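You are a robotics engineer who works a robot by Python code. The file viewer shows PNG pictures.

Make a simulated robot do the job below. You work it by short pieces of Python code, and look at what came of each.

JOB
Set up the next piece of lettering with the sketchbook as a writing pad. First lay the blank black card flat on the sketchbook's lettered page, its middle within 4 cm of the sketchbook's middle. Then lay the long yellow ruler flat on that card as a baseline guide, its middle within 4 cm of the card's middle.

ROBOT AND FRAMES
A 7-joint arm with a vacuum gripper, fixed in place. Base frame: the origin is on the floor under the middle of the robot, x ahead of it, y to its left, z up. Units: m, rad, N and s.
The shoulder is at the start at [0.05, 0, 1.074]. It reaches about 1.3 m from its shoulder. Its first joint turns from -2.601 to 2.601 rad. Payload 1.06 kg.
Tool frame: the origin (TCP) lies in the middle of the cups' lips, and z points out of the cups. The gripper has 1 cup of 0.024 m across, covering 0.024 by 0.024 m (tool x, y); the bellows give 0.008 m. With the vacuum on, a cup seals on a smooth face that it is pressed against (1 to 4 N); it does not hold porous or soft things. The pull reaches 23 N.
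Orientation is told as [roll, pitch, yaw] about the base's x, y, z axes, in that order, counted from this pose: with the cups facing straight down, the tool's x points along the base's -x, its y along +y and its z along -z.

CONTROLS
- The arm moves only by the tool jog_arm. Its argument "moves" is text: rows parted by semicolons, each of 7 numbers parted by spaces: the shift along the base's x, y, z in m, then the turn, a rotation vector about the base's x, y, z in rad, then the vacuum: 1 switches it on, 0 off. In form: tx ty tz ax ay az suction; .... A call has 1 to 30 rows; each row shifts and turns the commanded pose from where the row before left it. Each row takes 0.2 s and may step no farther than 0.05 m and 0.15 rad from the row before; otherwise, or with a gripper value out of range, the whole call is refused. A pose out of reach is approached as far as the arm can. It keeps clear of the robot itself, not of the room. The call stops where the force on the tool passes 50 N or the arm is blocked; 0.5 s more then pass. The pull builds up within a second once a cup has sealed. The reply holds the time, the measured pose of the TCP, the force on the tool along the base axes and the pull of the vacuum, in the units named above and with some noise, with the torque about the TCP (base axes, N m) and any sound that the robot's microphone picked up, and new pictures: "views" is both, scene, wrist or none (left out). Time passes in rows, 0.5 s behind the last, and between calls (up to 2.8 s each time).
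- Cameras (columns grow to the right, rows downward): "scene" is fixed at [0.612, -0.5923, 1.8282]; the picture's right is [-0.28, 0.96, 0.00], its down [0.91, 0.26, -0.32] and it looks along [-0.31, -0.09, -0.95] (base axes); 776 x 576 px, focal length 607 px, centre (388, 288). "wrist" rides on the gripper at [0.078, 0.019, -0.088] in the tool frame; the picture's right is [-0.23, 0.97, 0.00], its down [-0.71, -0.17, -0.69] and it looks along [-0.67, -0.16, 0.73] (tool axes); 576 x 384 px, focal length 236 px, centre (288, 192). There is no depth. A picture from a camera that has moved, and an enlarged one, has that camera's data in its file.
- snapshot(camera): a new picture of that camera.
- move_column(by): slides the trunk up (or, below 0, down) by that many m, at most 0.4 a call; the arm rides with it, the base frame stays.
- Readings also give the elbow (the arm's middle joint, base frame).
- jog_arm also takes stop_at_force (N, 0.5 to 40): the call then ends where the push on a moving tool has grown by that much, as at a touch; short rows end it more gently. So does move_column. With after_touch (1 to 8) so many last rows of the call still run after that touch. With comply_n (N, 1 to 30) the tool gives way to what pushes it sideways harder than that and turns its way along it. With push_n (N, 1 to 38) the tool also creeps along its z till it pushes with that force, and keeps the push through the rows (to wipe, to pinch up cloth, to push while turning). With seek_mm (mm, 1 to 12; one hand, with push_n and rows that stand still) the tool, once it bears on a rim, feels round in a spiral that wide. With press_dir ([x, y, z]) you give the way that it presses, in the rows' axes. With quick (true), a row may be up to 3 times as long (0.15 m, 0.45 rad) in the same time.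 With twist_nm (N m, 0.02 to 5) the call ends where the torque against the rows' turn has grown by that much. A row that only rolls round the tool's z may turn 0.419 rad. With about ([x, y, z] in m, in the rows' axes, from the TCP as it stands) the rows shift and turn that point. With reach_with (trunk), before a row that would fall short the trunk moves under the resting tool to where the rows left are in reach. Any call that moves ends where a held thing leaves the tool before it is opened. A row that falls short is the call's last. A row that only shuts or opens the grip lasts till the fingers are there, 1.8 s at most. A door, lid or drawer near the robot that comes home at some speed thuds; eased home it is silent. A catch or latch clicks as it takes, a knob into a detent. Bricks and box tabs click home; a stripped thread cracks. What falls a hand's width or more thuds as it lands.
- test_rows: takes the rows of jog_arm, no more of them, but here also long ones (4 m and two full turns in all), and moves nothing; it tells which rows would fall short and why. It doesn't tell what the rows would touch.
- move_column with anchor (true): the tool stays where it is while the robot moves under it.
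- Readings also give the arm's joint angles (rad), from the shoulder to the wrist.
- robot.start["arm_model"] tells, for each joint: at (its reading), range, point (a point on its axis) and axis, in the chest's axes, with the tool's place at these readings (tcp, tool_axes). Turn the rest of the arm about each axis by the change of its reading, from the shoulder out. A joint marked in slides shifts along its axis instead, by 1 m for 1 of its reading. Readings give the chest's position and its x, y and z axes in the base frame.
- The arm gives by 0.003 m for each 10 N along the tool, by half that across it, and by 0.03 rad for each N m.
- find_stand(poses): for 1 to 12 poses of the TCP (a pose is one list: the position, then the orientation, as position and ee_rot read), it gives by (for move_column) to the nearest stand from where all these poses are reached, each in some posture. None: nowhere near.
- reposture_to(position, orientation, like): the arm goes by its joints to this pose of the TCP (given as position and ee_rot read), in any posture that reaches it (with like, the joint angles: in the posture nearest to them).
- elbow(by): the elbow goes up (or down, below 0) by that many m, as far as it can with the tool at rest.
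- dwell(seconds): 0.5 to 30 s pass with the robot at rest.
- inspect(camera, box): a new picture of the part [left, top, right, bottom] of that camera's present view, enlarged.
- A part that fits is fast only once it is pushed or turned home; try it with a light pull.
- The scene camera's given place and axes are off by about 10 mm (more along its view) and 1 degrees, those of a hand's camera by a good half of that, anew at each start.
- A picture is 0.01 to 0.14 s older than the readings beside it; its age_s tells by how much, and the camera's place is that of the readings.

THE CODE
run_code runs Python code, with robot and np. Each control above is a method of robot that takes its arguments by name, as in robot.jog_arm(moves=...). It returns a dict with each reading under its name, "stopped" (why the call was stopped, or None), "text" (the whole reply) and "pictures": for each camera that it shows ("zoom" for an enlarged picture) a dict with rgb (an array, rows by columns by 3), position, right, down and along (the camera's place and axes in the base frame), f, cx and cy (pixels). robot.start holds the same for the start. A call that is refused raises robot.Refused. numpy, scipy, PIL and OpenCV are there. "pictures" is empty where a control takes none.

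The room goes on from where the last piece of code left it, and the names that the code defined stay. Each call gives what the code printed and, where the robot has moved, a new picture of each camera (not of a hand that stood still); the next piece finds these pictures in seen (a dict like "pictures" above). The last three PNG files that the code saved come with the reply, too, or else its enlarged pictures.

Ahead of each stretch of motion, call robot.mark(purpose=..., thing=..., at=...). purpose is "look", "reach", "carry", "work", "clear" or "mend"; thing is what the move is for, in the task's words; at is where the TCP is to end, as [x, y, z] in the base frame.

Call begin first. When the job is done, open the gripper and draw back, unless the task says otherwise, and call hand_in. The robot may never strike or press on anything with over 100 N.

Request:
begin()

```text
The code runs in /workdir/runs/start0.
t: 0.0
position: [0.5754, -0.3567, 1.0481]
ee_rot: [-0.001, 0.0, 0.0]
wrist_force: [-0.1, -0.2, 1.2]
ft_torque: [-0.01, -0.04, -0.03]
pull: 0.1
joint angles: [0.595, 1.829, 0.082, 0.094, 0.0, -1.829, -0.595]
elbow: [0.4951, -0.3014, 1.2163]
trunk travel left (down, up): [-0.569, 0.141]
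chest position: [0.0004, -0.0007, 1.0731]
chest axes: [[1.0, -0.0004, 0.0], [0.0004, 1.0, 0.0], [0.0, 0.0, 1.0]]
at 0 s; pictures: scene, wrist
```

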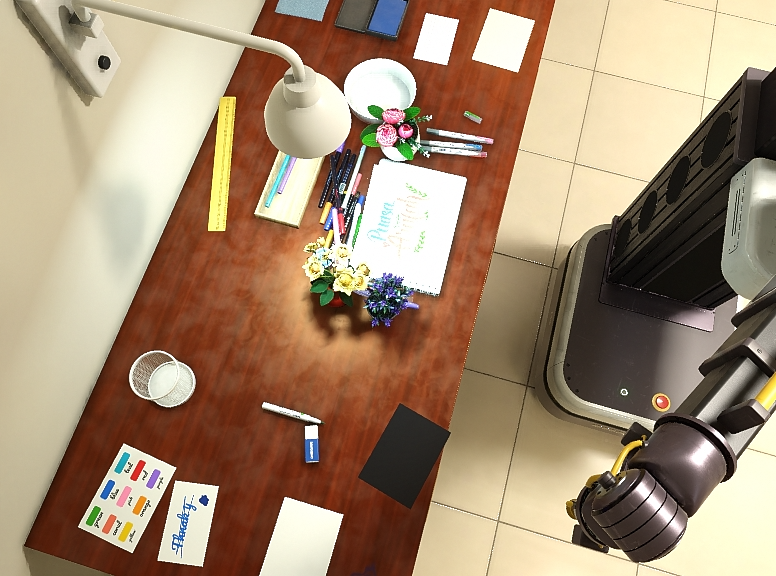

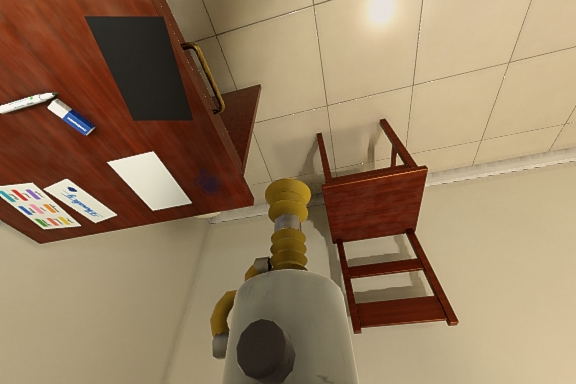

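```python
s=robot.start
for k,v in s.items():
    if k!='pictures': print(k,v)
for k,p in s['pictures'].items():
    print(k,{a:b for a,b in p.items() if a!='rgb'})
from PIL import Image
def save(p,n): Image.fromarray(p['rgb']).save(n)
r=robot.inspect(camera='scene',box=[290,120,510,340]); z_book=r['pictures']['zoom']; save(z_book,'a.png')
print({a:b for a,b in z_book.items() if a!='rgb'},z_book['rgb'].shape)
r=robot.inspect(camera='scene',box=[330,385,490,525]); z_card=r['pictures']['zoom']; save(z_card,'b.png')
r=robot.inspect(camera='scene',box=[150,80,330,250]); z_rul=r['pictures']['zoom']; save(z_rul,'c.png')
```

```text
stopped None
text t: 0.0
position: [0.5754, -0.3567, 1.0481]
ee_rot: [-0.001, 0.0, 0.0]
wrist_force: [-0.1, -0.2, 1.2]
ft_torque: [-0.01, -0.04, -0.03]
pull: 0.1
joint angles: [0.595, 1.829, 0.082, 0.094, 0.0, -1.829, -0.595]
elbow: [0.4951, -0.3014, 1.2163]
trunk travel left (down, up): [-0.569, 0.141]
chest position: [0.0004, -0.0007, 1.0731]
chest axes: [[1.0, -0.0004, 0.0], [0.0004, 1.0, 0.0], [0.0, 0.0, 1.0]]
t 0.0
position [0.5754, -0.3567, 1.0481]
ee_rot [-0.001, 0.0, 0.0]
wrist_force [-0.1, -0.2, 1.2]
ft_torque [-0.01, -0.04, -0.03]
pull 0.1
joint angles [0.595, 1.829, 0.082, 0.094, 0.0, -1.829, -0.595]
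elbow [0.4951, -0.3014, 1.2163]
trunk travel left (down, up) [-0.569, 0.141]
chest position [0.0004, -0.0007, 1.0731]
chest axes [[1.0, -0.0004, 0.0], [0.0004, 1.0, 0.0], [0.0, 0.0, 1.0]]
arm_model {'at': [0.59516, 1.82963, 0.08238, 0.09477, 0.0, -1.82963, -0.59481], 'range': [[-2.56563, 2.56563], [0.66323, 2.40855], [0.0, 0.31416], [0.0, 0.31416], [-2.86234, 2.86234], [-2.00713, 2.00713], [-3.00197, 3.00197]], 'point': [[0.05, 0.0, -0.1299], [0.05, 0.0, 0.0001], [0.4041, -0.2398, 0.1133], [0.496, -0.302, 0.1427], [0.496, -0.302, 0.1427], [0.5761, -0.3562, 0.1683], [0.5761, -0.3562, 0.1033]], 'axis': [[0.0, 0.0, -1.0], [-0.5607, -0.828, 0.0], [0.8004, -0.542, 0.256], [0.8004, -0.542, 0.256], [0.8004, -0.542, 0.256], [-0.5607, -0.828, 0.0], [0.0, 0.0, -1.0]], 'slides': [False, False, True, True, False, False, False], 'tcp': [0.5761, -0.3562, -0.0247], 'tool_axes': [[-1.0, 0.0005, 0.0], [0.0005, 1.0, 0.0], [0.0, 0.0, -1.0]]}
scene {'position': array([ 0.612 , -0.5923,  1.8282]), 'right': array([-0.2758,  0.9612,  0.    ]), 'down': array([ 0.9109,  0.2614, -0.3192]), 'along': array([-0.3068, -0.088 , -0.9477]), 'f': 607.0, 'cx': 388.0, 'cy': 288.0, 'age_s': 0.052}
wrist {'position': array([ 0.4972, -0.3363,  1.1367]), 'right': array([2.365e-01, 9.716e-01, 7.000e-04]), 'down': array([ 0.7082, -0.1728,  0.6846]), 'along': array([ 0.6653, -0.1614, -0.7289]), 'f': 236.1, 'cx': 288.0, 'cy': 192.0, 'age_s': 0.031}
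{'position': array([ 0.612 , -0.5923,  1.8282]), 'right': array([-0.2758,  0.9612,  0.    ]), 'down': array([ 0.9109,  0.2614, -0.3192]), 'along': array([-0.3068, -0.088 , -0.9477]), 'f': 1589.2, 'cx': 356.6, 'cy': 439.9, 'age_s': 0.052} (576, 776, 3)
at 0 s; pictures: a.png, b.png, c.png
```

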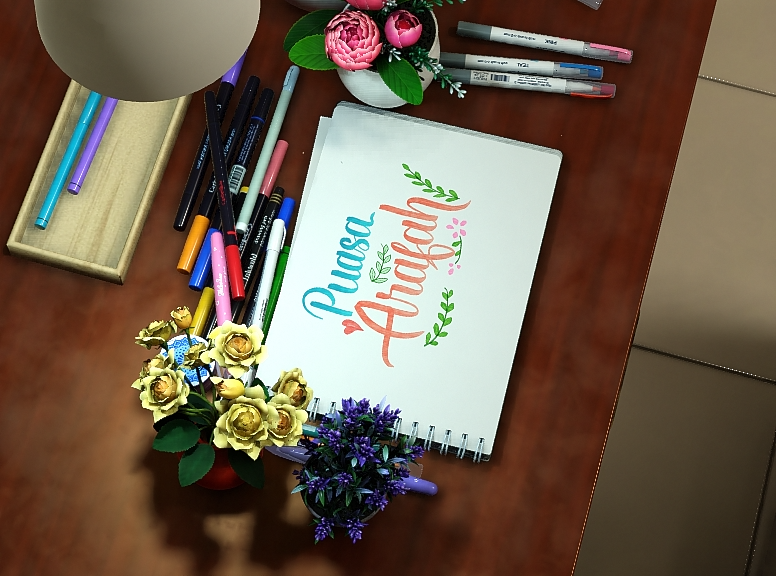

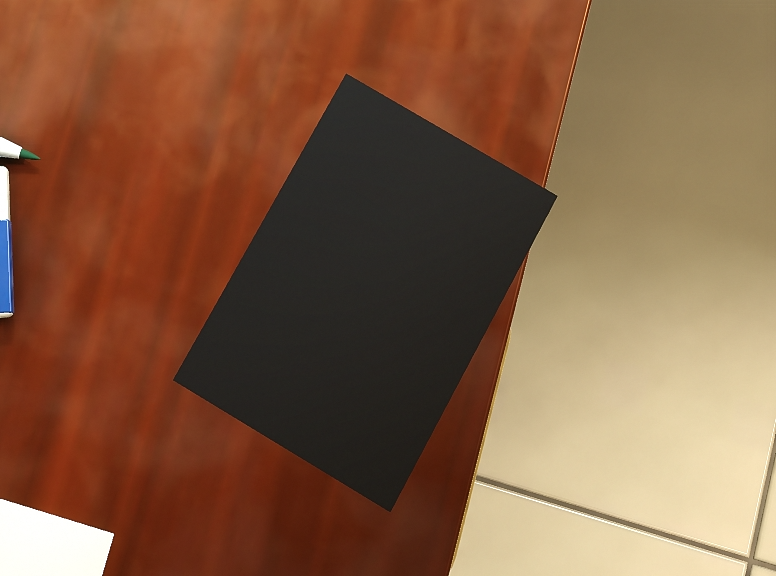

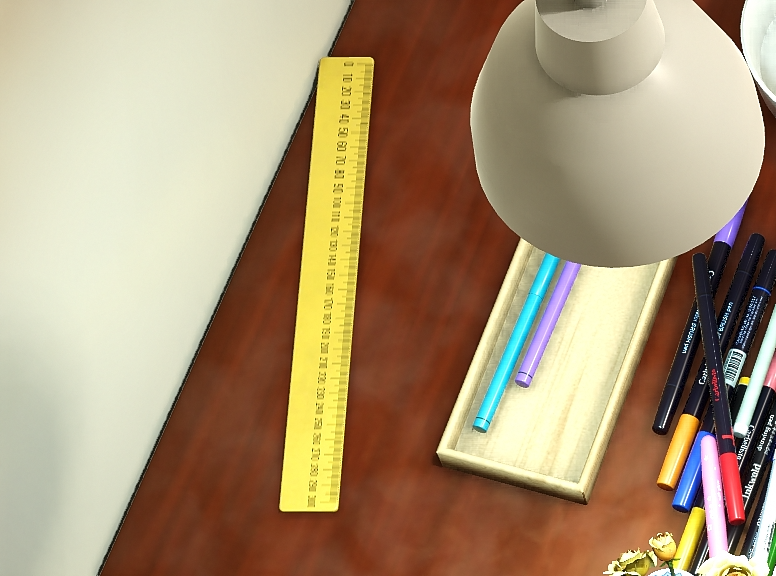

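```python
def ray(p,u,v):
    d=np.array(p['along'])+np.array(p['right'])*(u-p['cx'])/p['f']+np.array(p['down'])*(v-p['cy'])/p['f']
    return np.array(p['position']),d/np.linalg.norm(d)
def onz(p,u,v,z):
    o,d=ray(p,u,v); return o+d*(z-o[2])/d[2]
def tri(*rs):
    A=np.zeros((3,3));b=np.zeros(3)
    for o,d in rs:
        M=np.eye(3)-np.outer(d,d);A+=M;b+=M@o
    x=np.linalg.solve(A,b)
    return x,[float(np.linalg.norm(np.cross(x-o,d))) for o,d in rs]
def proj(p,x):
    d=np.array(x)-p['position'];zz=d@p['along']
    return np.array([p['cx']+p['f']*(d@p['right'])/zz,p['cy']+p['f']*(d@p['down'])/zz])
np.set_printoptions(precision=4,suppress=True)
S0=s['pictures']['scene'];W0=s['pictures']['wrist']
for a,b in zip([(346,73),(557,196),(391,512),(173,380)],[(85,16),(163,16),(192,120),(133,120)]):
    print(tri(ray(z_card,*a),ray(W0,*b)))
for a,b in zip([(285,497),(342,514),(25,546)],[(107,162),(153,152),(41,243)]):
    print(tri(ray(S0,*a),ray(W0,*b)))
for z in (0.72,0.74,0.76):
    print(z,np.linalg.norm(onz(z_rul,362,64,z)-onz(z_rul,332,502,z)))
r=robot.inspect(camera='wrist',box=[0,0,288,250]); z_w0=r['pictures']['zoom']; save(z_w0,'a.png')
r=robot.inspect(camera='scene',box=[0,0,400,260]); z_lamp=r['pictures']['zoom']; save(z_lamp,'b.png')
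r=robot.inspect(camera='scene',box=[520,300,776,576]); z_arm=r['pictures']['zoom']; save(z_arm,'c.png')
```

```text
(array([ 0.4689, -0.6128,  0.7441]), [0.007442758804314566, 0.007442758804314584])
(array([ 0.4938, -0.512 ,  0.7433]), [0.007472570056929311, 0.007472570056929452])
(array([ 0.6338, -0.5445,  0.7563]), [0.007683987372457155, 0.007683987372457018])
(array([ 0.6102, -0.6449,  0.7531]), [0.007973227491306129, 0.007973227491306122])
(array([ 0.6737, -0.7522,  0.756 ]), [0.008064604809632236, 0.008064604809632293])
(array([ 0.6739, -0.6514,  0.7552]), [0.00961912899439648, 0.009619128994396405])
(array([ 0.8624, -1.1342,  0.7566]), [0.00868312768592107, 0.008683127685921159])
0.72 0.30376336963456796
0.74 0.2982812658692808
0.76 0.2927991621039933
at 0 s; pictures: a.png, b.png, c.png
```

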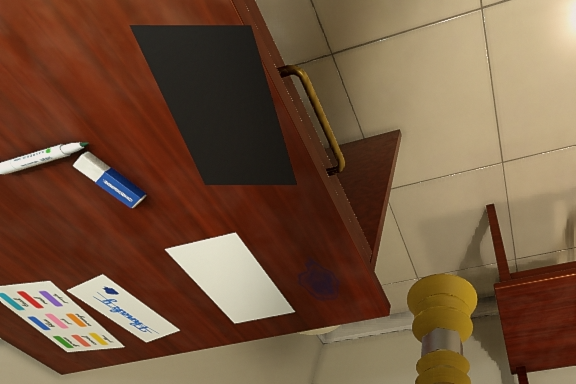

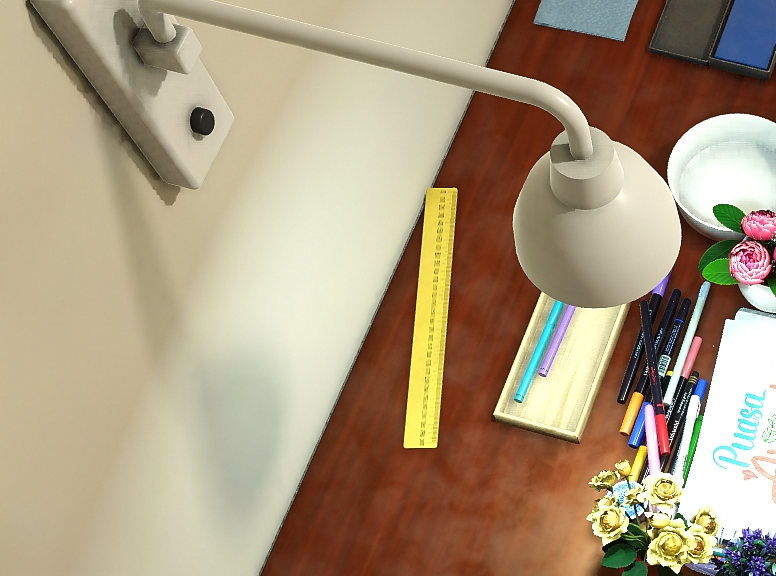

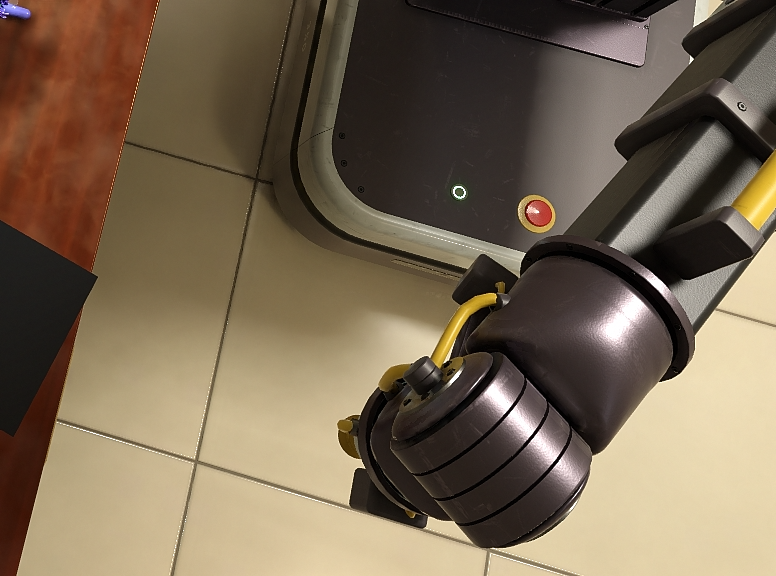

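```python
Z=0.745
card=np.array([onz(z_card,*a,Z) for a in [(346,73),(557,196),(391,512),(173,380)]]);print(card,card.mean(0),[np.linalg.norm(card[i]-card[(i+1)%4]) for i in range(4)])
rul=np.array([onz(z_rul,*a,Z) for a in [(320,57),(375,57),(338,512),(279,511)]]);print(rul,rul.mean(0),[np.linalg.norm(rul[i]-rul[(i+1)%4]) for i in range(4)])
book=np.array([onz(z_book,*a,Z+.012) for a in [(336,101),(563,151),(490,462),(250,402)]]);print(book,book.mean(0),[np.linalg.norm(book[i]-book[(i+1)%4]) for i in range(4)])
print('back edge',onz(S0,25,546,Z),onz(S0,265,0,Z))
print('front edge',onz(S0,411,575,Z),onz(S0,554,0,Z))
def ony(p,u,v,y):
    o,d=ray(p,u,v); return o+d*(y-o[1])/d[1]
for y in (-1.14,):
    print('plate',ony(z_lamp,165,183,y),ony(z_lamp,30,0,y), ony(z_lamp,198,188,y+.02),ony(z_lamp,234,118,y+.02))
    print('pivot',ony(z_lamp,165,35,y+.05),ony(z_lamp,150,0,y+.05))
for z in (1.0,1.05,1.1,1.15,1.2,1.25,1.3,1.35,1.4):
    a=onz(z_lamp,513,225,z);b=onz(z_lamp,681,225,z)
    print(z,'rim',(a+b)/2,np.linalg.norm(a-b),'top',onz(z_lamp,582,150,z),'arm',onz(z_lamp,175,3,z),onz(z_lamp,540,92,z))
print('light spot',onz(S0,345,290,Z))
for z in (.8,.85,.9,.95):
    print(z,'yellow',onz(z_book,240,345,z),onz(z_book,290,388,z),'purple',onz(z_book,360,410,z),'pink',onz(z_book,400,85,z))
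```

```text
[[ 0.4616 -0.6137  0.745 ]
 [ 0.4867 -0.5138  0.745 ]
 [ 0.6275 -0.5482  0.745 ]
 [ 0.6028 -0.6485  0.745 ]] [ 0.5447 -0.5811  0.745 ] [np.float64(0.10299005553959444), np.float64(0.14487096092817867), np.float64(0.10334690355486688), np.float64(0.14544836109591025)]
[[-0.0495 -1.1504  0.745 ]
 [-0.0589 -1.1176  0.745 ]
 [ 0.2364 -1.0293  0.745 ]
 [ 0.2452 -1.0621  0.745 ]] [ 0.0933 -1.0898  0.745 ] [np.float64(0.03419413180862787), np.float64(0.30823932104632407), np.float64(0.03392354847392282), np.float64(0.30761713475248903)]
[[ 0.0062 -0.7825  0.757 ]
 [ 0.0001 -0.6052  0.757 ]
 [ 0.255  -0.5964  0.757 ]
 [ 0.2587 -0.7731  0.757 ]] [ 0.13   -0.6893  0.757 ] [np.float64(0.1774648855417695), np.float64(0.25509710749010694), np.float64(0.17674231617239827), np.float64(0.25273095612147667)]
back edge [ 0.8573 -1.1439  0.745 ] [-0.3173 -1.1457  0.745 ]
front edge [ 0.7238 -0.5213  0.745 ] [-0.4959 -0.5231  0.745 ]
plate [ 0.2252 -1.14    1.1167] [ 0.2229 -1.14    1.2844] [ 0.2193 -1.12    1.1106] [ 0.1562 -1.12    1.1108]
pivot [ 0.1941 -1.09    1.2419] [ 0.1893 -1.09    1.2652]
1.0 rim [ 0.1014 -0.8717  1.    ] 0.13782699243264576 top [ 0.0351 -0.907   1.    ] arm [-0.0128 -1.3019  1.    ] [-0.0113 -0.9606  1.    ]
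1.05 rim [ 0.1323 -0.8548  1.05  ] 0.12950611628964612 top [ 0.0699 -0.888   1.05  ] arm [ 0.0249 -1.259   1.05  ] [ 0.0264 -0.9384  1.05  ]
1.1 rim [ 0.1631 -0.8379  1.1   ] 0.12118524014664644 top [ 0.1048 -0.869   1.1   ] arm [ 0.0626 -1.2162  1.1   ] [ 0.064  -0.9162  1.1   ]
1.15 rim [ 0.1939 -0.8211  1.15  ] 0.11286436400364679 top [ 0.1396 -0.85    1.15  ] arm [ 0.1003 -1.1733  1.15  ] [ 0.1016 -0.8939  1.15  ]
1.2 rim [ 0.2247 -0.8042  1.2   ] 0.10454348786064711 top [ 0.1744 -0.831   1.2   ] arm [ 0.1381 -1.1305  1.2   ] [ 0.1393 -0.8717  1.2   ]
1.25 rim [ 0.2556 -0.7873  1.25  ] 0.09622261171764752 top [ 0.2093 -0.812   1.25  ] arm [ 0.1758 -1.0877  1.25  ] [ 0.1769 -0.8494  1.25  ]
1.3 rim [ 0.2864 -0.7705  1.3   ] 0.08790173557464788 top [ 0.2441 -0.793   1.3   ] arm [ 0.2135 -1.0448  1.3   ] [ 0.2145 -0.8272  1.3   ]
1.35 rim [ 0.3172 -0.7536  1.35  ] 0.07958085943164833 top [ 0.2789 -0.774   1.35  ] arm [ 0.2512 -1.002   1.35  ] [ 0.2521 -0.805   1.35  ]
1.4 rim [ 0.348  -0.7367  1.4   ] 0.07125998328864877 top [ 0.3137 -0.755   1.4   ] arm [ 0.2889 -0.9592  1.4   ] [ 0.2898 -0.7827  1.4   ]
light spot [ 0.2875 -0.7695  0.745 ]
0.8 yellow [ 0.2345 -0.7851  0.8   ] [ 0.2555 -0.7424  0.8   ] purple [ 0.2577 -0.6915  0.8   ] pink [ 0.0046 -0.7332  0.8   ]
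0.85 yellow [ 0.2528 -0.7757  0.85  ] [ 0.2728 -0.7351  0.85  ] purple [ 0.2749 -0.6867  0.85  ] pink [ 0.0341 -0.7264  0.85  ]
0.9 yellow [ 0.2712 -0.7664  0.9   ] [ 0.2902 -0.7278  0.9   ] purple [ 0.2921 -0.6819  0.9   ] pink [ 0.0637 -0.7195  0.9   ]
0.95 yellow [ 0.2896 -0.757   0.95  ] [ 0.3075 -0.7205  0.95  ] purple [ 0.3094 -0.677   0.95  ] pink [ 0.0932 -0.7127  0.95  ]
at 0 s; pictures: none, as the robot has not moved
```

```python
r=robot.inspect(camera='scene',box=[345,250,465,340]); z1=r['pictures']['zoom']; save(z1,'a.png')
r=robot.inspect(camera='scene',box=[355,100,505,200]); z2=r['pictures']['zoom']; save(z2,'b.png')
r=robot.inspect(camera='scene',box=[300,140,440,260]); z3=r['pictures']['zoom']; save(z3,'c.png')
```

```text
at 0 s; pictures: a.png, b.png, c.png
```

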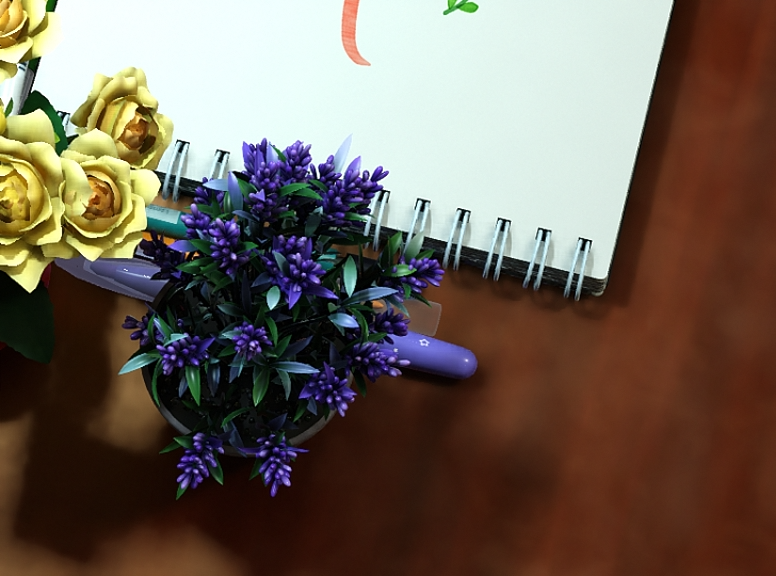

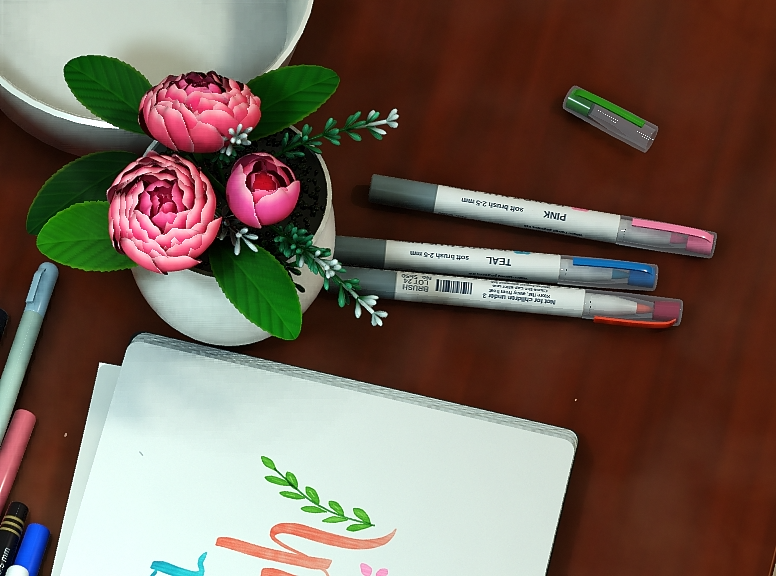

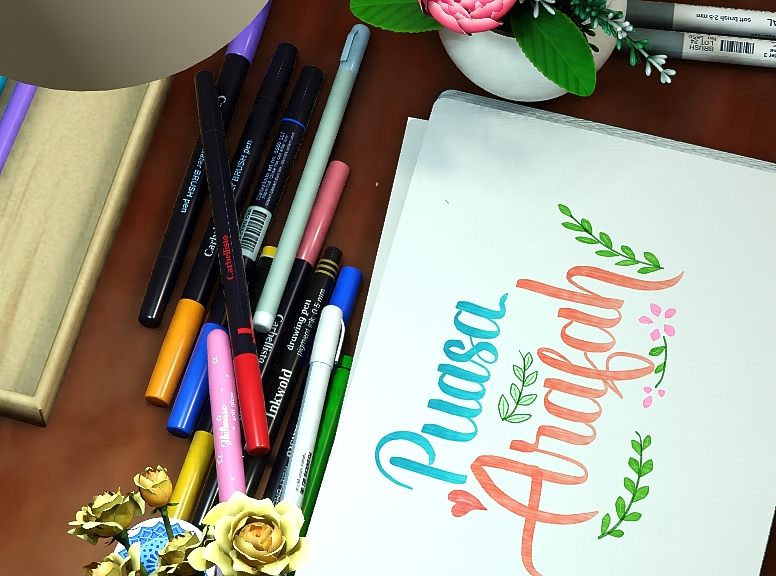

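```python
import cv2
def rect(p,z,x0,x1,y0,y1,res=0.0005):
    xs=np.arange(x0,x1,res);ys=np.arange(y0,y1,res)
    X,Y=np.meshgrid(xs,ys,indexing='ij')
    d=np.stack([X,Y,np.full_like(X,z)],-1)-p['position']
    zz=d@p['along'];u=p['cx']+p['f']*(d@p['right'])/zz;v=p['cy']+p['f']*(d@p['down'])/zz
    im=cv2.remap(np.ascontiguousarray(p['rgb']),u.astype('f4'),v.astype('f4'),cv2.INTER_CUBIC)
    topx=lambda x,y:(int(round((y-y0)/res)),int(round((x-x0)/res)))
    return im,topx
def grid(im,topx,x0,x1,y0,y1,st=0.05):
    for x in np.arange(np.ceil(x0/st)*st,x1,st):
        cv2.line(im,topx(x,y0),topx(x,y1),(0,200,255),1);cv2.putText(im,'%.2f'%x,(2,topx(x,y0)[1]-2),0,.4,(0,255,0),1)
    for y in np.arange(np.ceil(y0/st)*st,y1,st):
        cv2.line(im,topx(x0,y),topx(x1,y),(0,200,255),1);cv2.putText(im,'%.2f'%y,(topx(x0,y)[0]+2,12),0,.4,(0,255,0),1)
def box(c,ang,L,W):
    a=np.array([np.cos(ang),np.sin(ang)]);b=np.array([-a[1],a[0]]);c=np.array(c[:2])
    return [c+i*a*L/2+j*b*W/2 for i,j in((1,1),(1,-1),(-1,-1),(-1,1))]
r=robot.inspect(camera='scene',box=[270,100,540,350]); z4=r['pictures']['zoom']
B=(-0.13,0.37,-0.93,-0.47)
im,tp=rect(z4,0.76,*B,res=0.0006);grid(im,tp,*B)
for c,a,L,W,col in [((0.13,-0.665),52,.308,.034,(255,200,0)),((0.13,-0.677),52,.145,.103,(0,0,0)),((0.13,-0.635),90,.308,.034,(255,0,255)),((0.075,-0.66),0,.308,.034,(0,0,255))]:
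    cv2.polylines(im,[np.array([tp(*q) for q in box(c,np.radians(a),L,W)])],True,col,2)
Image.fromarray(im).save('a.png')
```

```text
at 0 s; pictures: a.png
```

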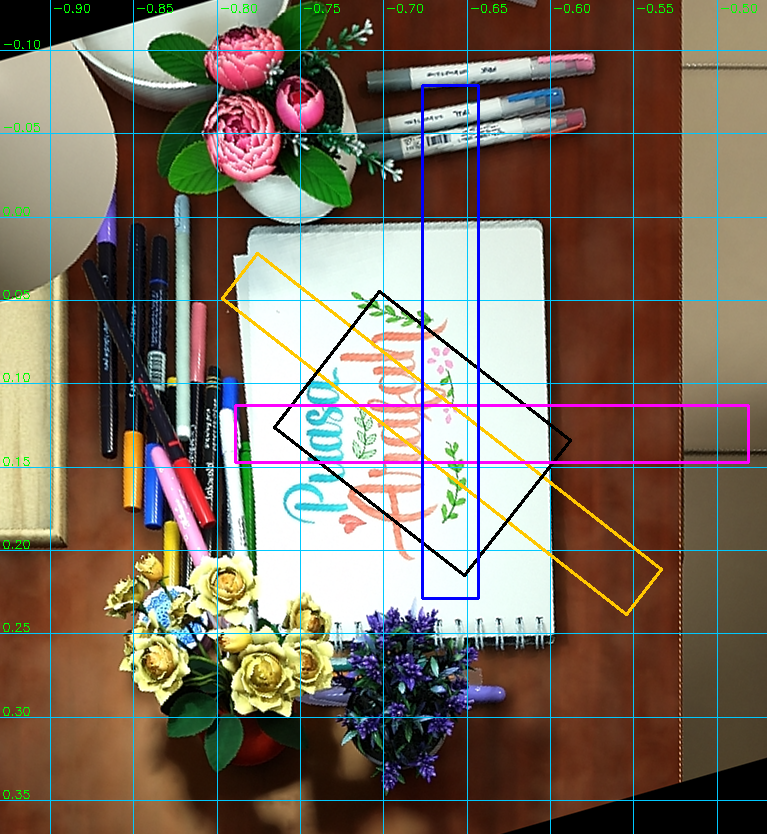

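```python
from scipy.interpolate import CubicSpline, PchipInterpolator
from scipy.spatial.transform import Rotation as Rot
log=[]
def path_rows(wps,vac,vmax=0.042,wmax=0.12,ease=True):
    # wps: rows of x y z yaw ; smooth, eased
    w=np.array(wps,float)
    seg=np.maximum(np.linalg.norm(np.diff(w[:,:3],axis=0),axis=1)/vmax,np.abs(np.diff(w[:,3]))/wmax)
    t=np.r_[0,np.cumsum(seg)]
    f=PchipInterpolator(t,w,axis=0)
    tt=np.linspace(0,t[-1],2000);P=f(tt)
    c=np.r_[0,np.cumsum(np.maximum(np.linalg.norm(np.diff(P[:,:3],axis=0),axis=1)/vmax,np.abs(np.diff(P[:,3]))/wmax))]
    n=1
    while True:
        pr=np.array([min(1,(i+.8)/2.6,(n-i-.2)/2.6) for i in range(n)]) if ease else np.ones(n)
        if pr.sum()>=c[-1]:break
        n+=1
    u=np.r_[0,np.cumsum(pr)]/pr.sum()*c[-1]
    Q=f(np.interp(u,c,tt));D=np.diff(Q,axis=0)
    return '; '.join('%.5f %.5f %.5f 0 0 %.5f %d'%(*d,vac) for d in D),Q
def show(r):
    log.append(r);print(r['text'])
def here(r): return [*r['position'],r['ee_rot'][2]]
rows,Q=path_rows([here(s),[0.553,-0.545,0.885,0],[0.548,-0.580,0.80,0]],0)
print(len(Q),robot.test_rows(moves=rows)['text'])
robot.mark(purpose='reach',thing='blank black card',at=[0.548,-0.580,0.747])
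r=robot.jog_arm(moves=rows,views='both');show(r);R1=r
```

```text
12 every row is in reach
t: 2.6
position: [0.5495, -0.5807, 0.801]
ee_rot: [-0.001, 0.0, 0.002]
wrist_force: [0.1, 0.8, 0.7]
ft_torque: [-0.03, 0.0, 0.01]
pull: 0.1
joint angles: [0.86, 1.466, 0.14, 0.15, 0.0, -1.466, -0.86]
elbow: [0.4812, -0.5036, 1.002]
joints allow a turn about the tool's z of: [3.84, -2.094]
trunk travel left (down, up): [-0.569, 0.141]
chest position: [0.0004, -0.0008, 1.0731]
chest axes: [[1.0, 0.0, 0.0], [0.0, 1.0, 0.0001], [0.0, -0.0001, 1.0]]
at 3 s; pictures: scene, wrist
```

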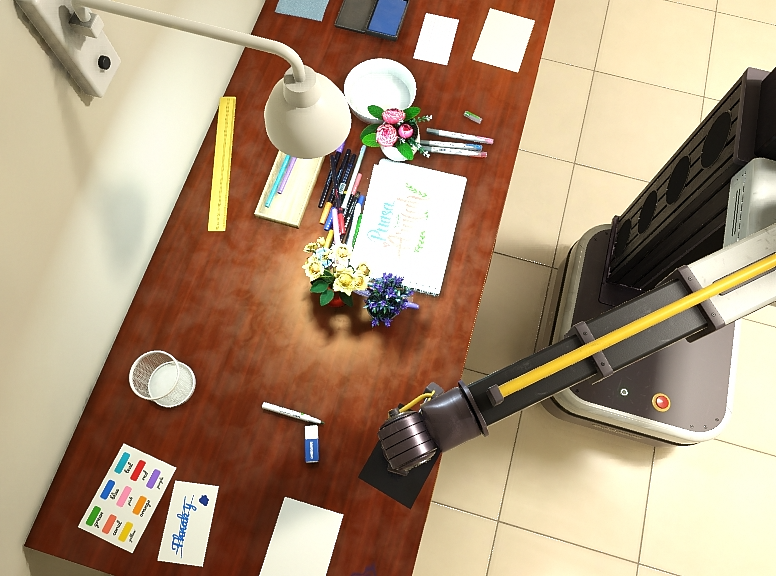

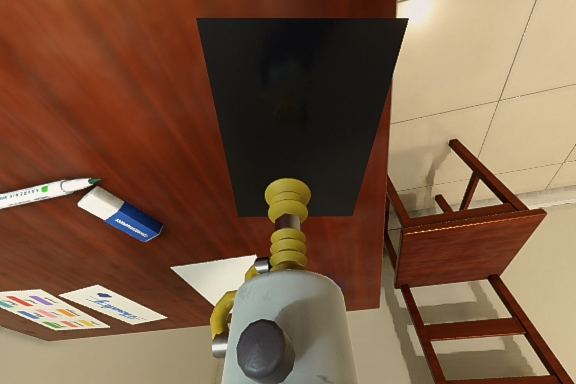

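```python
W1=seen['wrist'];S1=seen['scene']
c0=[(131,25),(251,25),(297,185),(205,184)];c1=[(196,18),(409,18),(352,216),(239,217)]
P=[]
for a,b in zip(c0,c1):
    x=tri(ray(z_w0,*a),ray(W1,*b));print(x);P.append(x[0])
P=np.array(P);print(P.mean(0),[np.linalg.norm(P[i]-P[(i+1)%4]) for i in range(4)])
print('tcp in wrist',proj(W1,R1['position']))
r=robot.inspect(camera='scene',box=[350,360,510,510]); z5=r['pictures']['zoom']; save(z5,'a.png')
print(proj(z5,np.array(R1['position'])+[0,0,.193]))
r=robot.inspect(camera='wrist',box=[140,0,470,230]); z_w1=r['pictures']['zoom']; save(z_w1,'b.png');print(r.get('position'))
r=robot.inspect(camera='wrist',box=[0,160,288,352]); z_w1b=r['pictures']['zoom']; save(z_w1b,'c.png')
```

```text
(array([ 0.4762, -0.6097,  0.7458]), [0.0005313632674335466, 0.0005313632674334372])
(array([ 0.5008, -0.5081,  0.7462]), [0.0005991603083208541, 0.0005991603083207187])
(array([ 0.6452, -0.5437,  0.7453]), [0.0009674755784762256, 0.0009674755784761738])
(array([ 0.6187, -0.644 ,  0.7479]), [0.0005486636908116774, 0.0005486636908113949])
[ 0.5602 -0.5764  0.7463] [np.float64(0.10448264457776157), np.float64(0.1486632502088509), np.float64(0.10378513873859942), np.float64(0.14657433237206188)]
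tcp in wrist [288.3479 191.3791]
[308.5144 335.5862]
None
at 3 s; pictures: a.png, b.png, c.png
```

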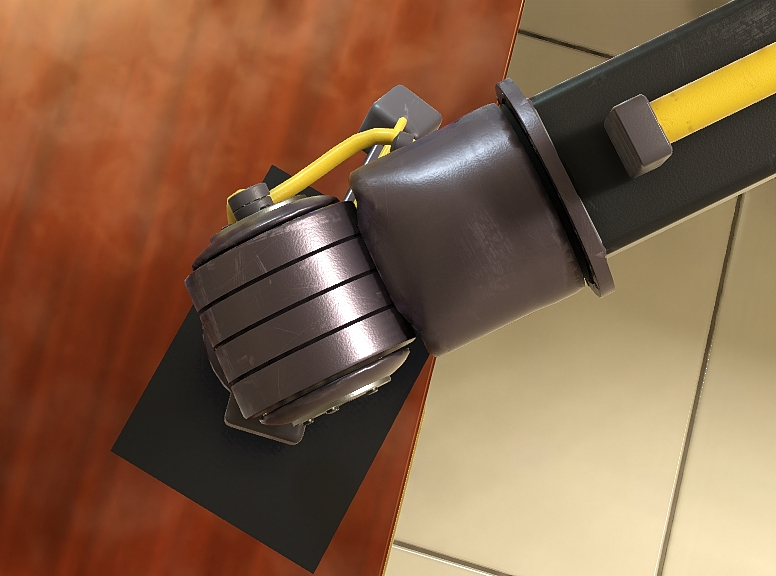

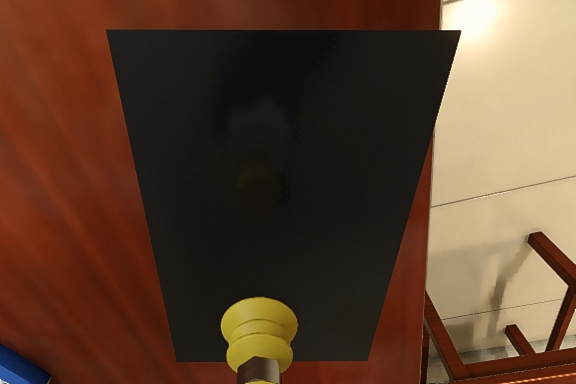

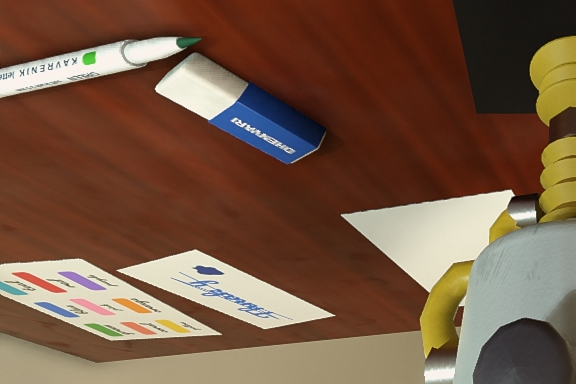

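```python
robot.mark(purpose='reach',thing='blank black card',at=[0.559,-0.577,0.744])
rows='0.006 0.0025 -0.02 0 0 0 0; 0.004 0.001 -0.02 0 0 0 0; '+'; '.join(['0 0 -0.003 0 0 0 1']*11)
r=robot.jog_arm(moves=rows,stop_at_force=2.5);show(r)
r=robot.dwell(seconds=0.6);show(r);R2=r
```

```text
t: 6.0
position: [0.5575, -0.5755, 0.7508]
ee_rot: [-0.001, 0.0, 0.0]
wrist_force: [-0.5, 1.5, 0.0]
ft_torque: [-0.02, -0.02, 0.01]
pull: 16.1
joint angles: [0.846, 1.401, 0.145, 0.155, 0.0, -1.401, -0.846]
elbow: [0.4923, -0.5022, 0.9595]
joints allow a turn about the tool's z of: [3.84, -2.094]
trunk travel left (down, up): [-0.569, 0.141]
chest position: [0.0004, -0.0008, 1.073]
chest axes: [[1.0, 0.0, 0.0], [0.0, 1.0, 0.0], [0.0, 0.0, 1.0]]
stopped in row 8: the force on the tool changed by as much as was asked; the commanded pose now lies on the row's line, as far along as the tool got
t: 6.6
position: [0.5575, -0.5755, 0.7508]
ee_rot: [-0.001, 0.0, 0.0]
wrist_force: [-0.2, -0.5, -0.3]
mean force: [-0.36, -0.1, -0.15]
ft_torque: [0.0, -0.06, 0.0]
pull: 16.4
joint angles: [0.846, 1.401, 0.145, 0.155, 0.0, -1.401, -0.846]
elbow: [0.4923, -0.5022, 0.9595]
trunk travel left (down, up): [-0.569, 0.141]
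chest position: [0.0004, -0.0008, 1.0731]
chest axes: [[1.0, 0.0, 0.0], [0.0, 1.0, 0.0001], [0.0, -0.0001, 1.0]]
at 7 s; pictures: scene, wrist
```

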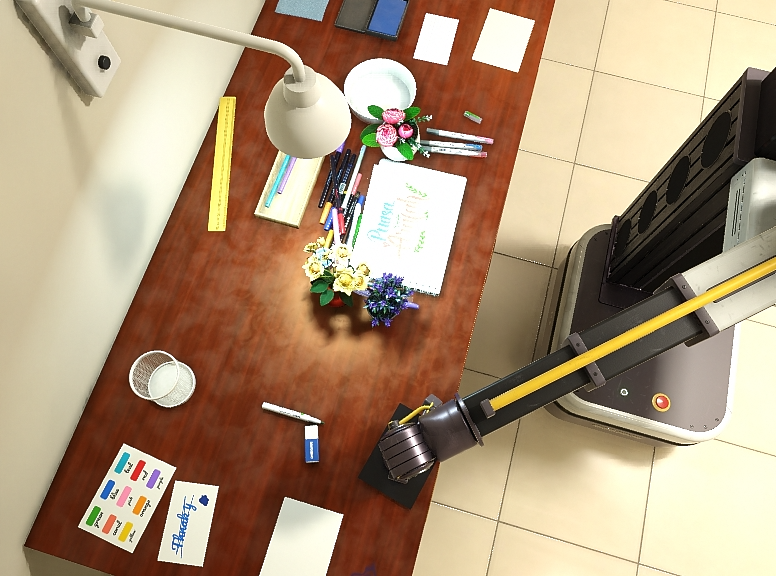

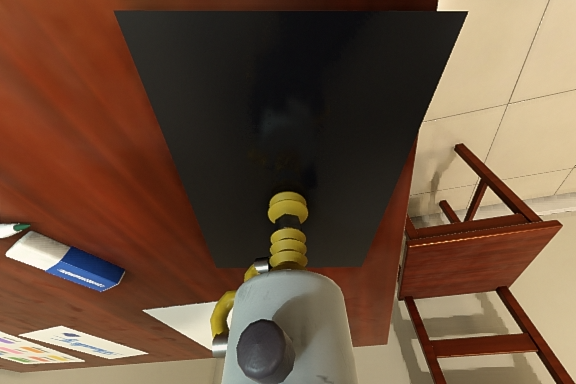

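```python
W2=seen['wrist'];S2=seen['scene']
r=robot.inspect(camera='scene',box=[10,380,360,576]); z6=r['pictures']['zoom']; save(z6,'a.png')
from scipy.optimize import least_squares
def corr(p,e):
    R=np.array([p['right'],p['down'],p['along']]).T
    R2_=R@Rot.from_rotvec(e[3:]).as_matrix()
    q=dict(p);q['position']=np.array(p['position'])+R@e[:3];q['right'],q['down'],q['along']=R2_.T
    return q
for a in [(115,11),(468,11),(361,267),(219,268)]:
    print(onz(W2,*a,0.757))
```

```text
[ 0.4765 -0.6039  0.757 ]
[ 0.499  -0.5113  0.757 ]
[ 0.6301 -0.5435  0.757 ]
[ 0.6092 -0.6354  0.757 ]
at 7 s; pictures: a.png
```

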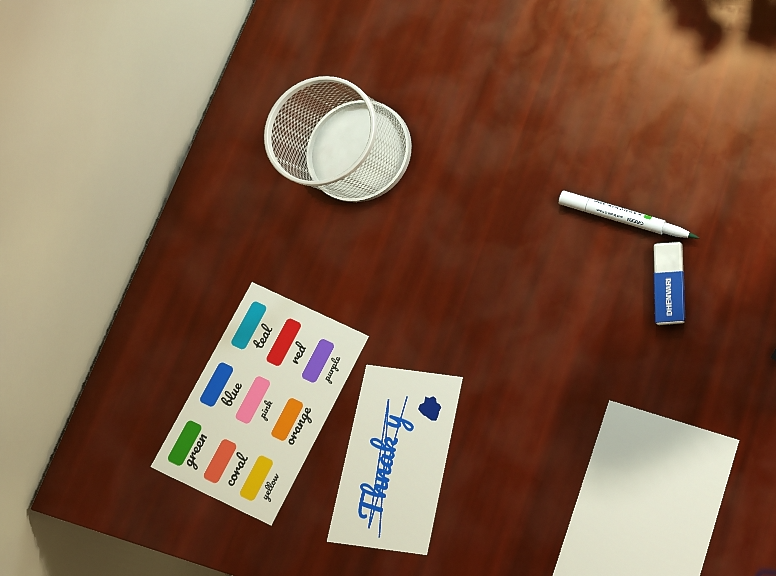

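```python
obs={ # name: list of (pic, cam, u, v, sigma_px)
'c0':[(z_card,'s',346,73,1.5),(z_w0,'w',131,25,1),(z_w1,'w',106.5,29.5,1)],
'c1':[(z_card,'s',557,196,1.5),(z_w0,'w',251,25,1),(z_w1,'w',461,30,1)],
'c2':[(z_card,'s',391,512,1.5),(z_w0,'w',297,185,1),(z_w1,'w',367,360.5,1)],
'c3':[(z_card,'s',173,380,1.5),(z_w0,'w',205,184,1),(z_w1,'w',176.5,361.5,1)],
'w0':[(z6,'s',609,400,1),(z_w0,'w',164.5,248.5,1),(z_w1b,'w',341,214,1.5),(W2,'w',143,310,1)],
'w1':[(z6,'s',739,439,1),(z_w0,'w',235,233,1)],
't0':[(z6,'s',366,365,1),(z_w0,'w',67,290,1),(z_w1b,'w',117,269,1.5),(W2,'w',19,336,1.5)],
't1':[(z6,'s',463,377,1),(z_w0,'w',103,274.5,1),(z_w1b,'w',196,250,1.5)],
't2':[(z6,'s',428,555,1),(z_w0,'w',180,331,1),(z_w1b,'w',336,316,1.5)],
't3':[(z6,'s',327,541,1),(z_w0,'w',140,342,1),(z_w1b,'w',263,328,1.5)],
'k2':[(z6,'s',272,525,1),(z_w0,'w',124,346,1),(z_w1b,'w',221,334,1.5)],
'd':[(z6,'s',31,510,1.5),(z_w0,'w',62,374,1.5),(z_w1b,'w',97,362,2.5)],
}
free=set()
extra=[]
def BA():
    names=list(obs)
    x0=np.r_[np.zeros(12),0.752,np.concatenate([ (tri(*[ray(o[0],o[2],o[3]) for o in obs[n]])[0] if n in free else onz(obs[n][0][0],obs[n][0][2],obs[n][0][3],.752)) for n in names])]
    def res(x):
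        es,ew,zt=x[:6],x[6:12],x[12];out=[*(es/[.01,.01,.015,.012,.012,.012]),*(ew/[.005,.005,.008,.008,.008,.008])]
        for i,n in enumerate(names):
            X=x[13+3*i:16+3*i]
            if n not in free: out.append((X[2]-zt)/0.0007)
            for p,c,u,v,sg in obs[n]:
                out+=list((proj(corr(p,es if c=='s' else ew),X)-[u,v])/sg)
        q=corr(z_w1,ew);T=np.array(R1['position']);rt=np.array(W1['right'])
        a=proj(q,T-rt*.012);b=proj(q,T+rt*.012)
        out+=[(a[0]-221)/1.5,(b[0]-297.5)/1.5,((a[1]+b[1])/2-325)/2]
        out+=list((proj(corr(z5,es),T+[0,0,.193])-[296,312])/8)
        for f in extra: out+=list(f(es,ew,zt))
        return np.array(out)
    o=least_squares(res,x0,loss='soft_l1',x_scale=0.01)
    pts={n:o.x[13+3*i:16+3*i] for i,n in enumerate(names)}
    print('rms',np.sqrt(np.mean(o.fun**2)),'max',np.abs(o.fun).max(),'es',o.x[:6],'ew',o.x[6:12],'zt',o.x[12])
    return o.x[:6],o.x[6:12],o.x[12],pts
es,ew,zt,pts=BA()
C=np.array([pts['c%d'%i] for i in range(4)]);print(C.mean(0),[np.linalg.norm(C[i]-C[(i+1)%4]) for i in range(4)],np.degrees(np.arctan2(*(C[2]-C[1])[[1,0]])))
for z in (.751,.754,.757):
    C2=np.array([onz(corr(W2,ew),*a,z) for a in [(115,11),(468,11),(361,267),(219,268)]]);print(z,C2.mean(0),[np.linalg.norm(C2[i]-C2[(i+1)%4]) for i in range(4)])
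book=np.array([onz(corr(z_book,es),*a,zt+.015) for a in [(336,104),(563,153),(491,455),(250,396)]]);print(book,book.mean(0))
rul=np.array([onz(corr(z_rul,es),*a,zt+.002) for a in [(320,57),(375,57),(338,512),(279,511)]]);print(rul,rul.mean(0),np.linalg.norm(rul[1]-rul[2]))
```

```text
rms 0.6858630107711607 max 5.481577564565782 es [ 0.001  -0.0016 -0.0203 -0.0074  0.0005 -0.0047] ew [-0.0003 -0.0008 -0.0043  0.0078  0.0044  0.0001] zt 0.74753332430231
[ 0.5552 -0.5745  0.7474] [np.float64(0.10481278465480051), np.float64(0.14754755968385774), np.float64(0.10491744976179862), np.float64(0.14745144897607543)] -13.577398154387556
0.751 [ 0.5566 -0.5737  0.751 ] [np.float64(0.10546911667499695), np.float64(0.14776105299444525), np.float64(0.10295397580200166), np.float64(0.14867961184527417)]
0.754 [ 0.5538 -0.5731  0.754 ] [np.float64(0.1018942082293133), np.float64(0.1427526462404501), np.float64(0.09946431883686915), np.float64(0.14364007025392383)]
0.757 [ 0.5511 -0.5725  0.757 ] [np.float64(0.09831929978362976), np.float64(0.1377442394864551), np.float64(0.09597466187173649), np.float64(0.13860052866257339)]
[[ 0.0158 -0.7795  0.7625]
 [ 0.0076 -0.6009  0.7625]
 [ 0.2574 -0.592   0.7625]
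 [ 0.2631 -0.7713  0.7625]] [ 0.136  -0.6859  0.7625]
[[-0.0406 -1.1511  0.7495]
 [-0.0503 -1.118   0.7495]
 [ 0.2462 -1.0287  0.7495]
 [ 0.2552 -1.0617  0.7495]] [ 0.1026 -1.0899  0.7495] 0.3096946484248146
at 7 s; pictures: none, as the robot has not moved
```

```python
yaw=np.radians(-116)
p0=here(R2)
rows,Q=path_rows([p0,[p0[0]-.003,p0[1]+.002,0.785,-0.02],[0.46,-0.54,0.85,yaw*.25],[0.30,-0.515,0.865,yaw*.6],[0.18,-0.57,0.85,yaw*.87],[0.135,-0.683,0.805,yaw]],1)
print(len(Q),robot.test_rows(moves=rows)['text'])
robot.mark(purpose='carry',thing='blank black card',at=[0.135,-0.683,0.766])
r=robot.jog_arm(moves=rows);show(r);R3=r
```

```text
22 every row is in reach
t: 11.3
position: [0.1345, -0.6834, 0.8023]
ee_rot: [-0.001, 0.005, -2.023]
wrist_force: [0.8, 0.3, 0.6]
ft_torque: [0.05, 0.01, 0.0]
pull: 16.7
joint angles: [1.447, 1.457, 0.103, 0.112, 0.0, -1.461, 0.579]
elbow: [0.1238, -0.586, 1.0057]
joints allow a turn about the tool's z of: [2.443, -3.491]
trunk travel left (down, up): [-0.569, 0.141]
chest position: [0.0004, -0.0009, 1.0731]
chest axes: [[1.0, 0.0, 0.0], [0.0, 1.0, 0.0001], [0.0, -0.0001, 1.0]]
at 11 s; pictures: scene, wrist
```

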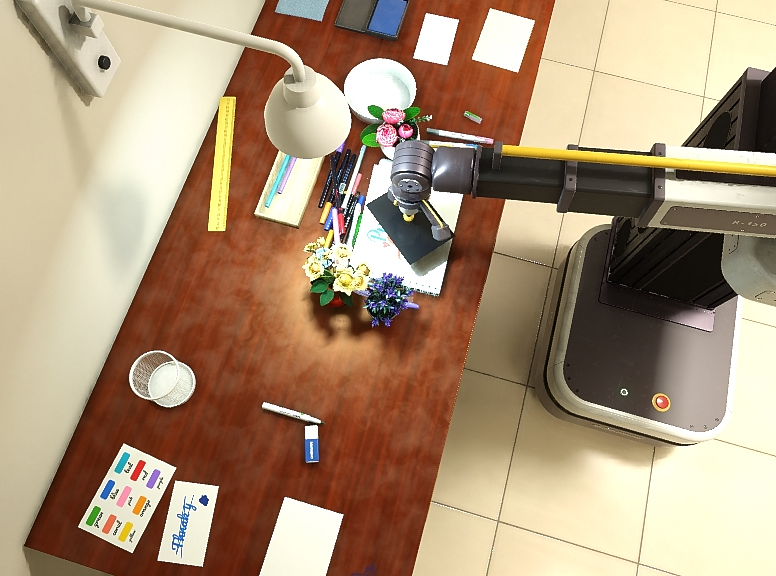

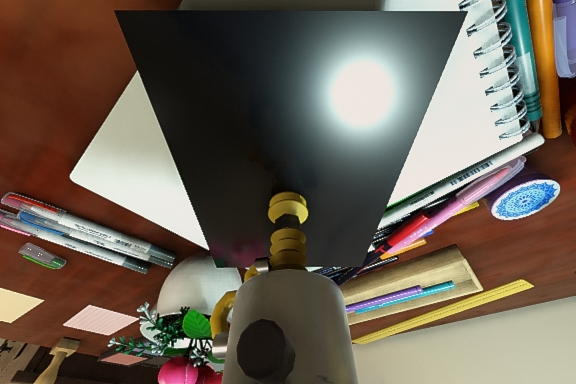

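```python
W3=seen['wrist'];S3=seen['scene']
r=robot.inspect(camera='scene',box=[340,130,520,300]); z7=r['pictures']['zoom']; save(z7,'a.png')
r=robot.inspect(camera='wrist',box=[336,224,576,384]); z_w3=r['pictures']['zoom']; save(z_w3,'b.png')
r=robot.inspect(camera='wrist',box=[0,160,270,384]); z_w3b=r['pictures']['zoom']; save(z_w3b,'c.png')
print(tri(ray(corr(W3,ew),68,179),ray(corr(z_book,es),564,154)))
```

```text
(array([ 0.014 , -0.6013,  0.7733]), [0.0014902352662769277, 0.0014902352662769026])
at 11 s; pictures: a.png, b.png, c.png
```

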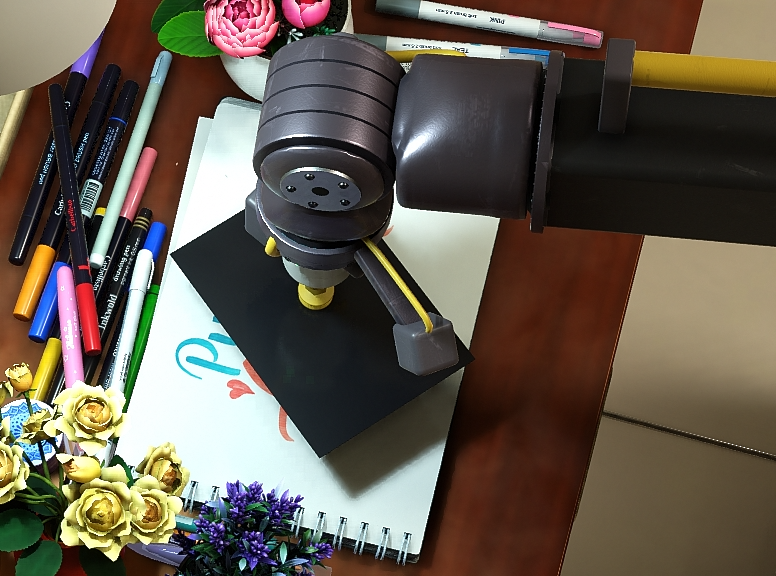

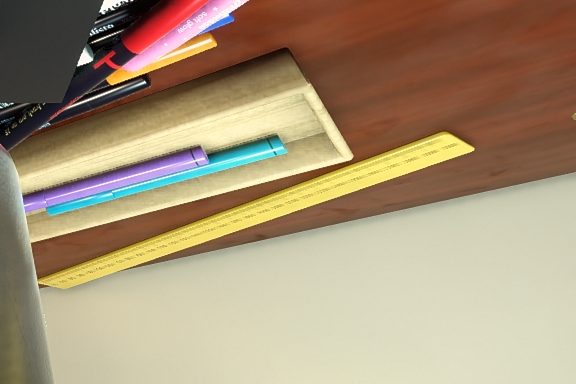

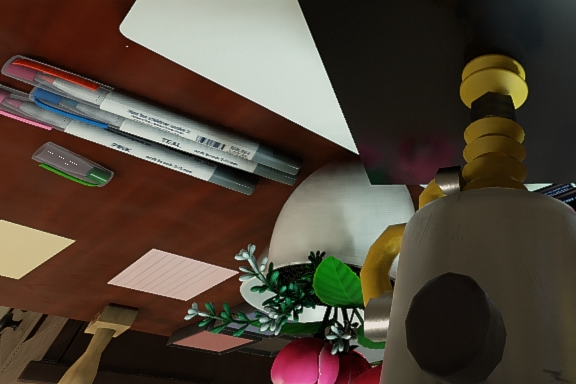

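```python
obs['r2']=[(z_rul,'s',338,512,1.5),(z_w3,'w',446,130,1.5)]
obs['r3']=[(z_rul,'s',279,511,1.5),(z_w3,'w',477,150,1.5)]
obs['r0']=[(z_rul,'s',320,57,1.5),(z_w3,'w',64,289,2)]
obs['b1']=[(z_book,'s',563,155,2),(z_w3b,'w',116,32,3)]
obs['crumb']=[(z2,'s',576,400,2),(z_w3b,'w',127,45.5,1.5)]
free|={'r2','r3','r0','b1'}
extra.append(lambda es,ew,zt:(proj(corr(z7,es),np.array(R3['position'])+[0,0,.008])-[316,294])/2)
es,ew,zt,pts=BA()
for n in ['r0','r2','r3','b1','crumb']:print(n,pts[n])
cc=np.array([onz(corr(z7,es),*a,.802) for a in [(170,254),(320,457),(475,361)]]);print(cc,(cc[0]+cc[2])/2)
book=np.array([onz(corr(z_book,es),*a,.771) for a in [(336,104),(563,153),(491,455),(250,396)]]);print(book,book.mean(0))
rul=np.array([onz(corr(z_rul,es),*a,zt+.002) for a in [(320,57),(375,57),(338,512),(279,511)]]);print(rul,rul.mean(0),np.linalg.norm(rul[1]-rul[2]))
```

```text
rms 0.6740956789333473 max 5.432433613413821 es [-0.0039  0.0038 -0.029   0.0023  0.0075 -0.003 ] ew [ 0.0002 -0.0012 -0.0097  0.0055  0.0031  0.0031] zt 0.7515777238205439
r0 [-0.0522 -1.1528  0.7515]
r2 [ 0.2383 -1.03    0.7496]
r3 [ 0.2481 -1.0623  0.7518]
b1 [ 0.0004 -0.5978  0.7658]
crumb [-0.0247 -0.6024  0.7518]
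[[ 0.13   -0.7707  0.802 ]
 [ 0.2249 -0.6564  0.802 ]
 [ 0.1457 -0.5887  0.802 ]] [ 0.1378 -0.6797  0.802 ]
[[ 0.0097 -0.777   0.771 ]
 [ 0.0018 -0.5977  0.771 ]
 [ 0.2537 -0.5898  0.771 ]
 [ 0.2589 -0.7693  0.771 ]] [ 0.131  -0.6834  0.771 ]
[[-0.0509 -1.1517  0.7536]
 [-0.0606 -1.1185  0.7536]
 [ 0.2395 -1.0284  0.7536]
 [ 0.2485 -1.0615  0.7536]] [ 0.0941 -1.09    0.7536] 0.3133724976095178
at 11 s; pictures: none, as the robot has not moved
```

```python
robot.mark(purpose='carry',thing='blank black card',at=[0.129,-0.685,0.765])
rows='-0.003 -0.001 -0.01 0 0 0 1; -0.0025 -0.001 -0.01 0 0 0 1; '+'; '.join(['0 0 -0.0025 0 0 0 1']*14)
r=robot.jog_arm(moves=rows,stop_at_force=2.5);show(r);R4=r
```

```text
t: 14.7
position: [0.1299, -0.6852, 0.7628]
ee_rot: [-0.001, 0.003, -2.021]
wrist_force: [-0.3, -0.5, 1.5]
ft_torque: [0.03, 0.01, 0.03]
pull: 16.2
joint angles: [1.454, 1.401, 0.105, 0.115, 0.0, -1.405, 0.571]
elbow: [0.1192, -0.5886, 0.972]
joints allow a turn about the tool's z of: [2.443, -3.491]
trunk travel left (down, up): [-0.569, 0.141]
chest position: [0.0004, -0.0007, 1.073]
chest axes: [[1.0, 0.0, 0.0], [0.0, 1.0, 0.0], [0.0, 0.0, 1.0]]
stopped in row 12: the force on the tool changed by as much as was asked; the commanded pose now lies on the row's line, as far along as the tool got
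at 15 s; pictures: scene, wrist
```

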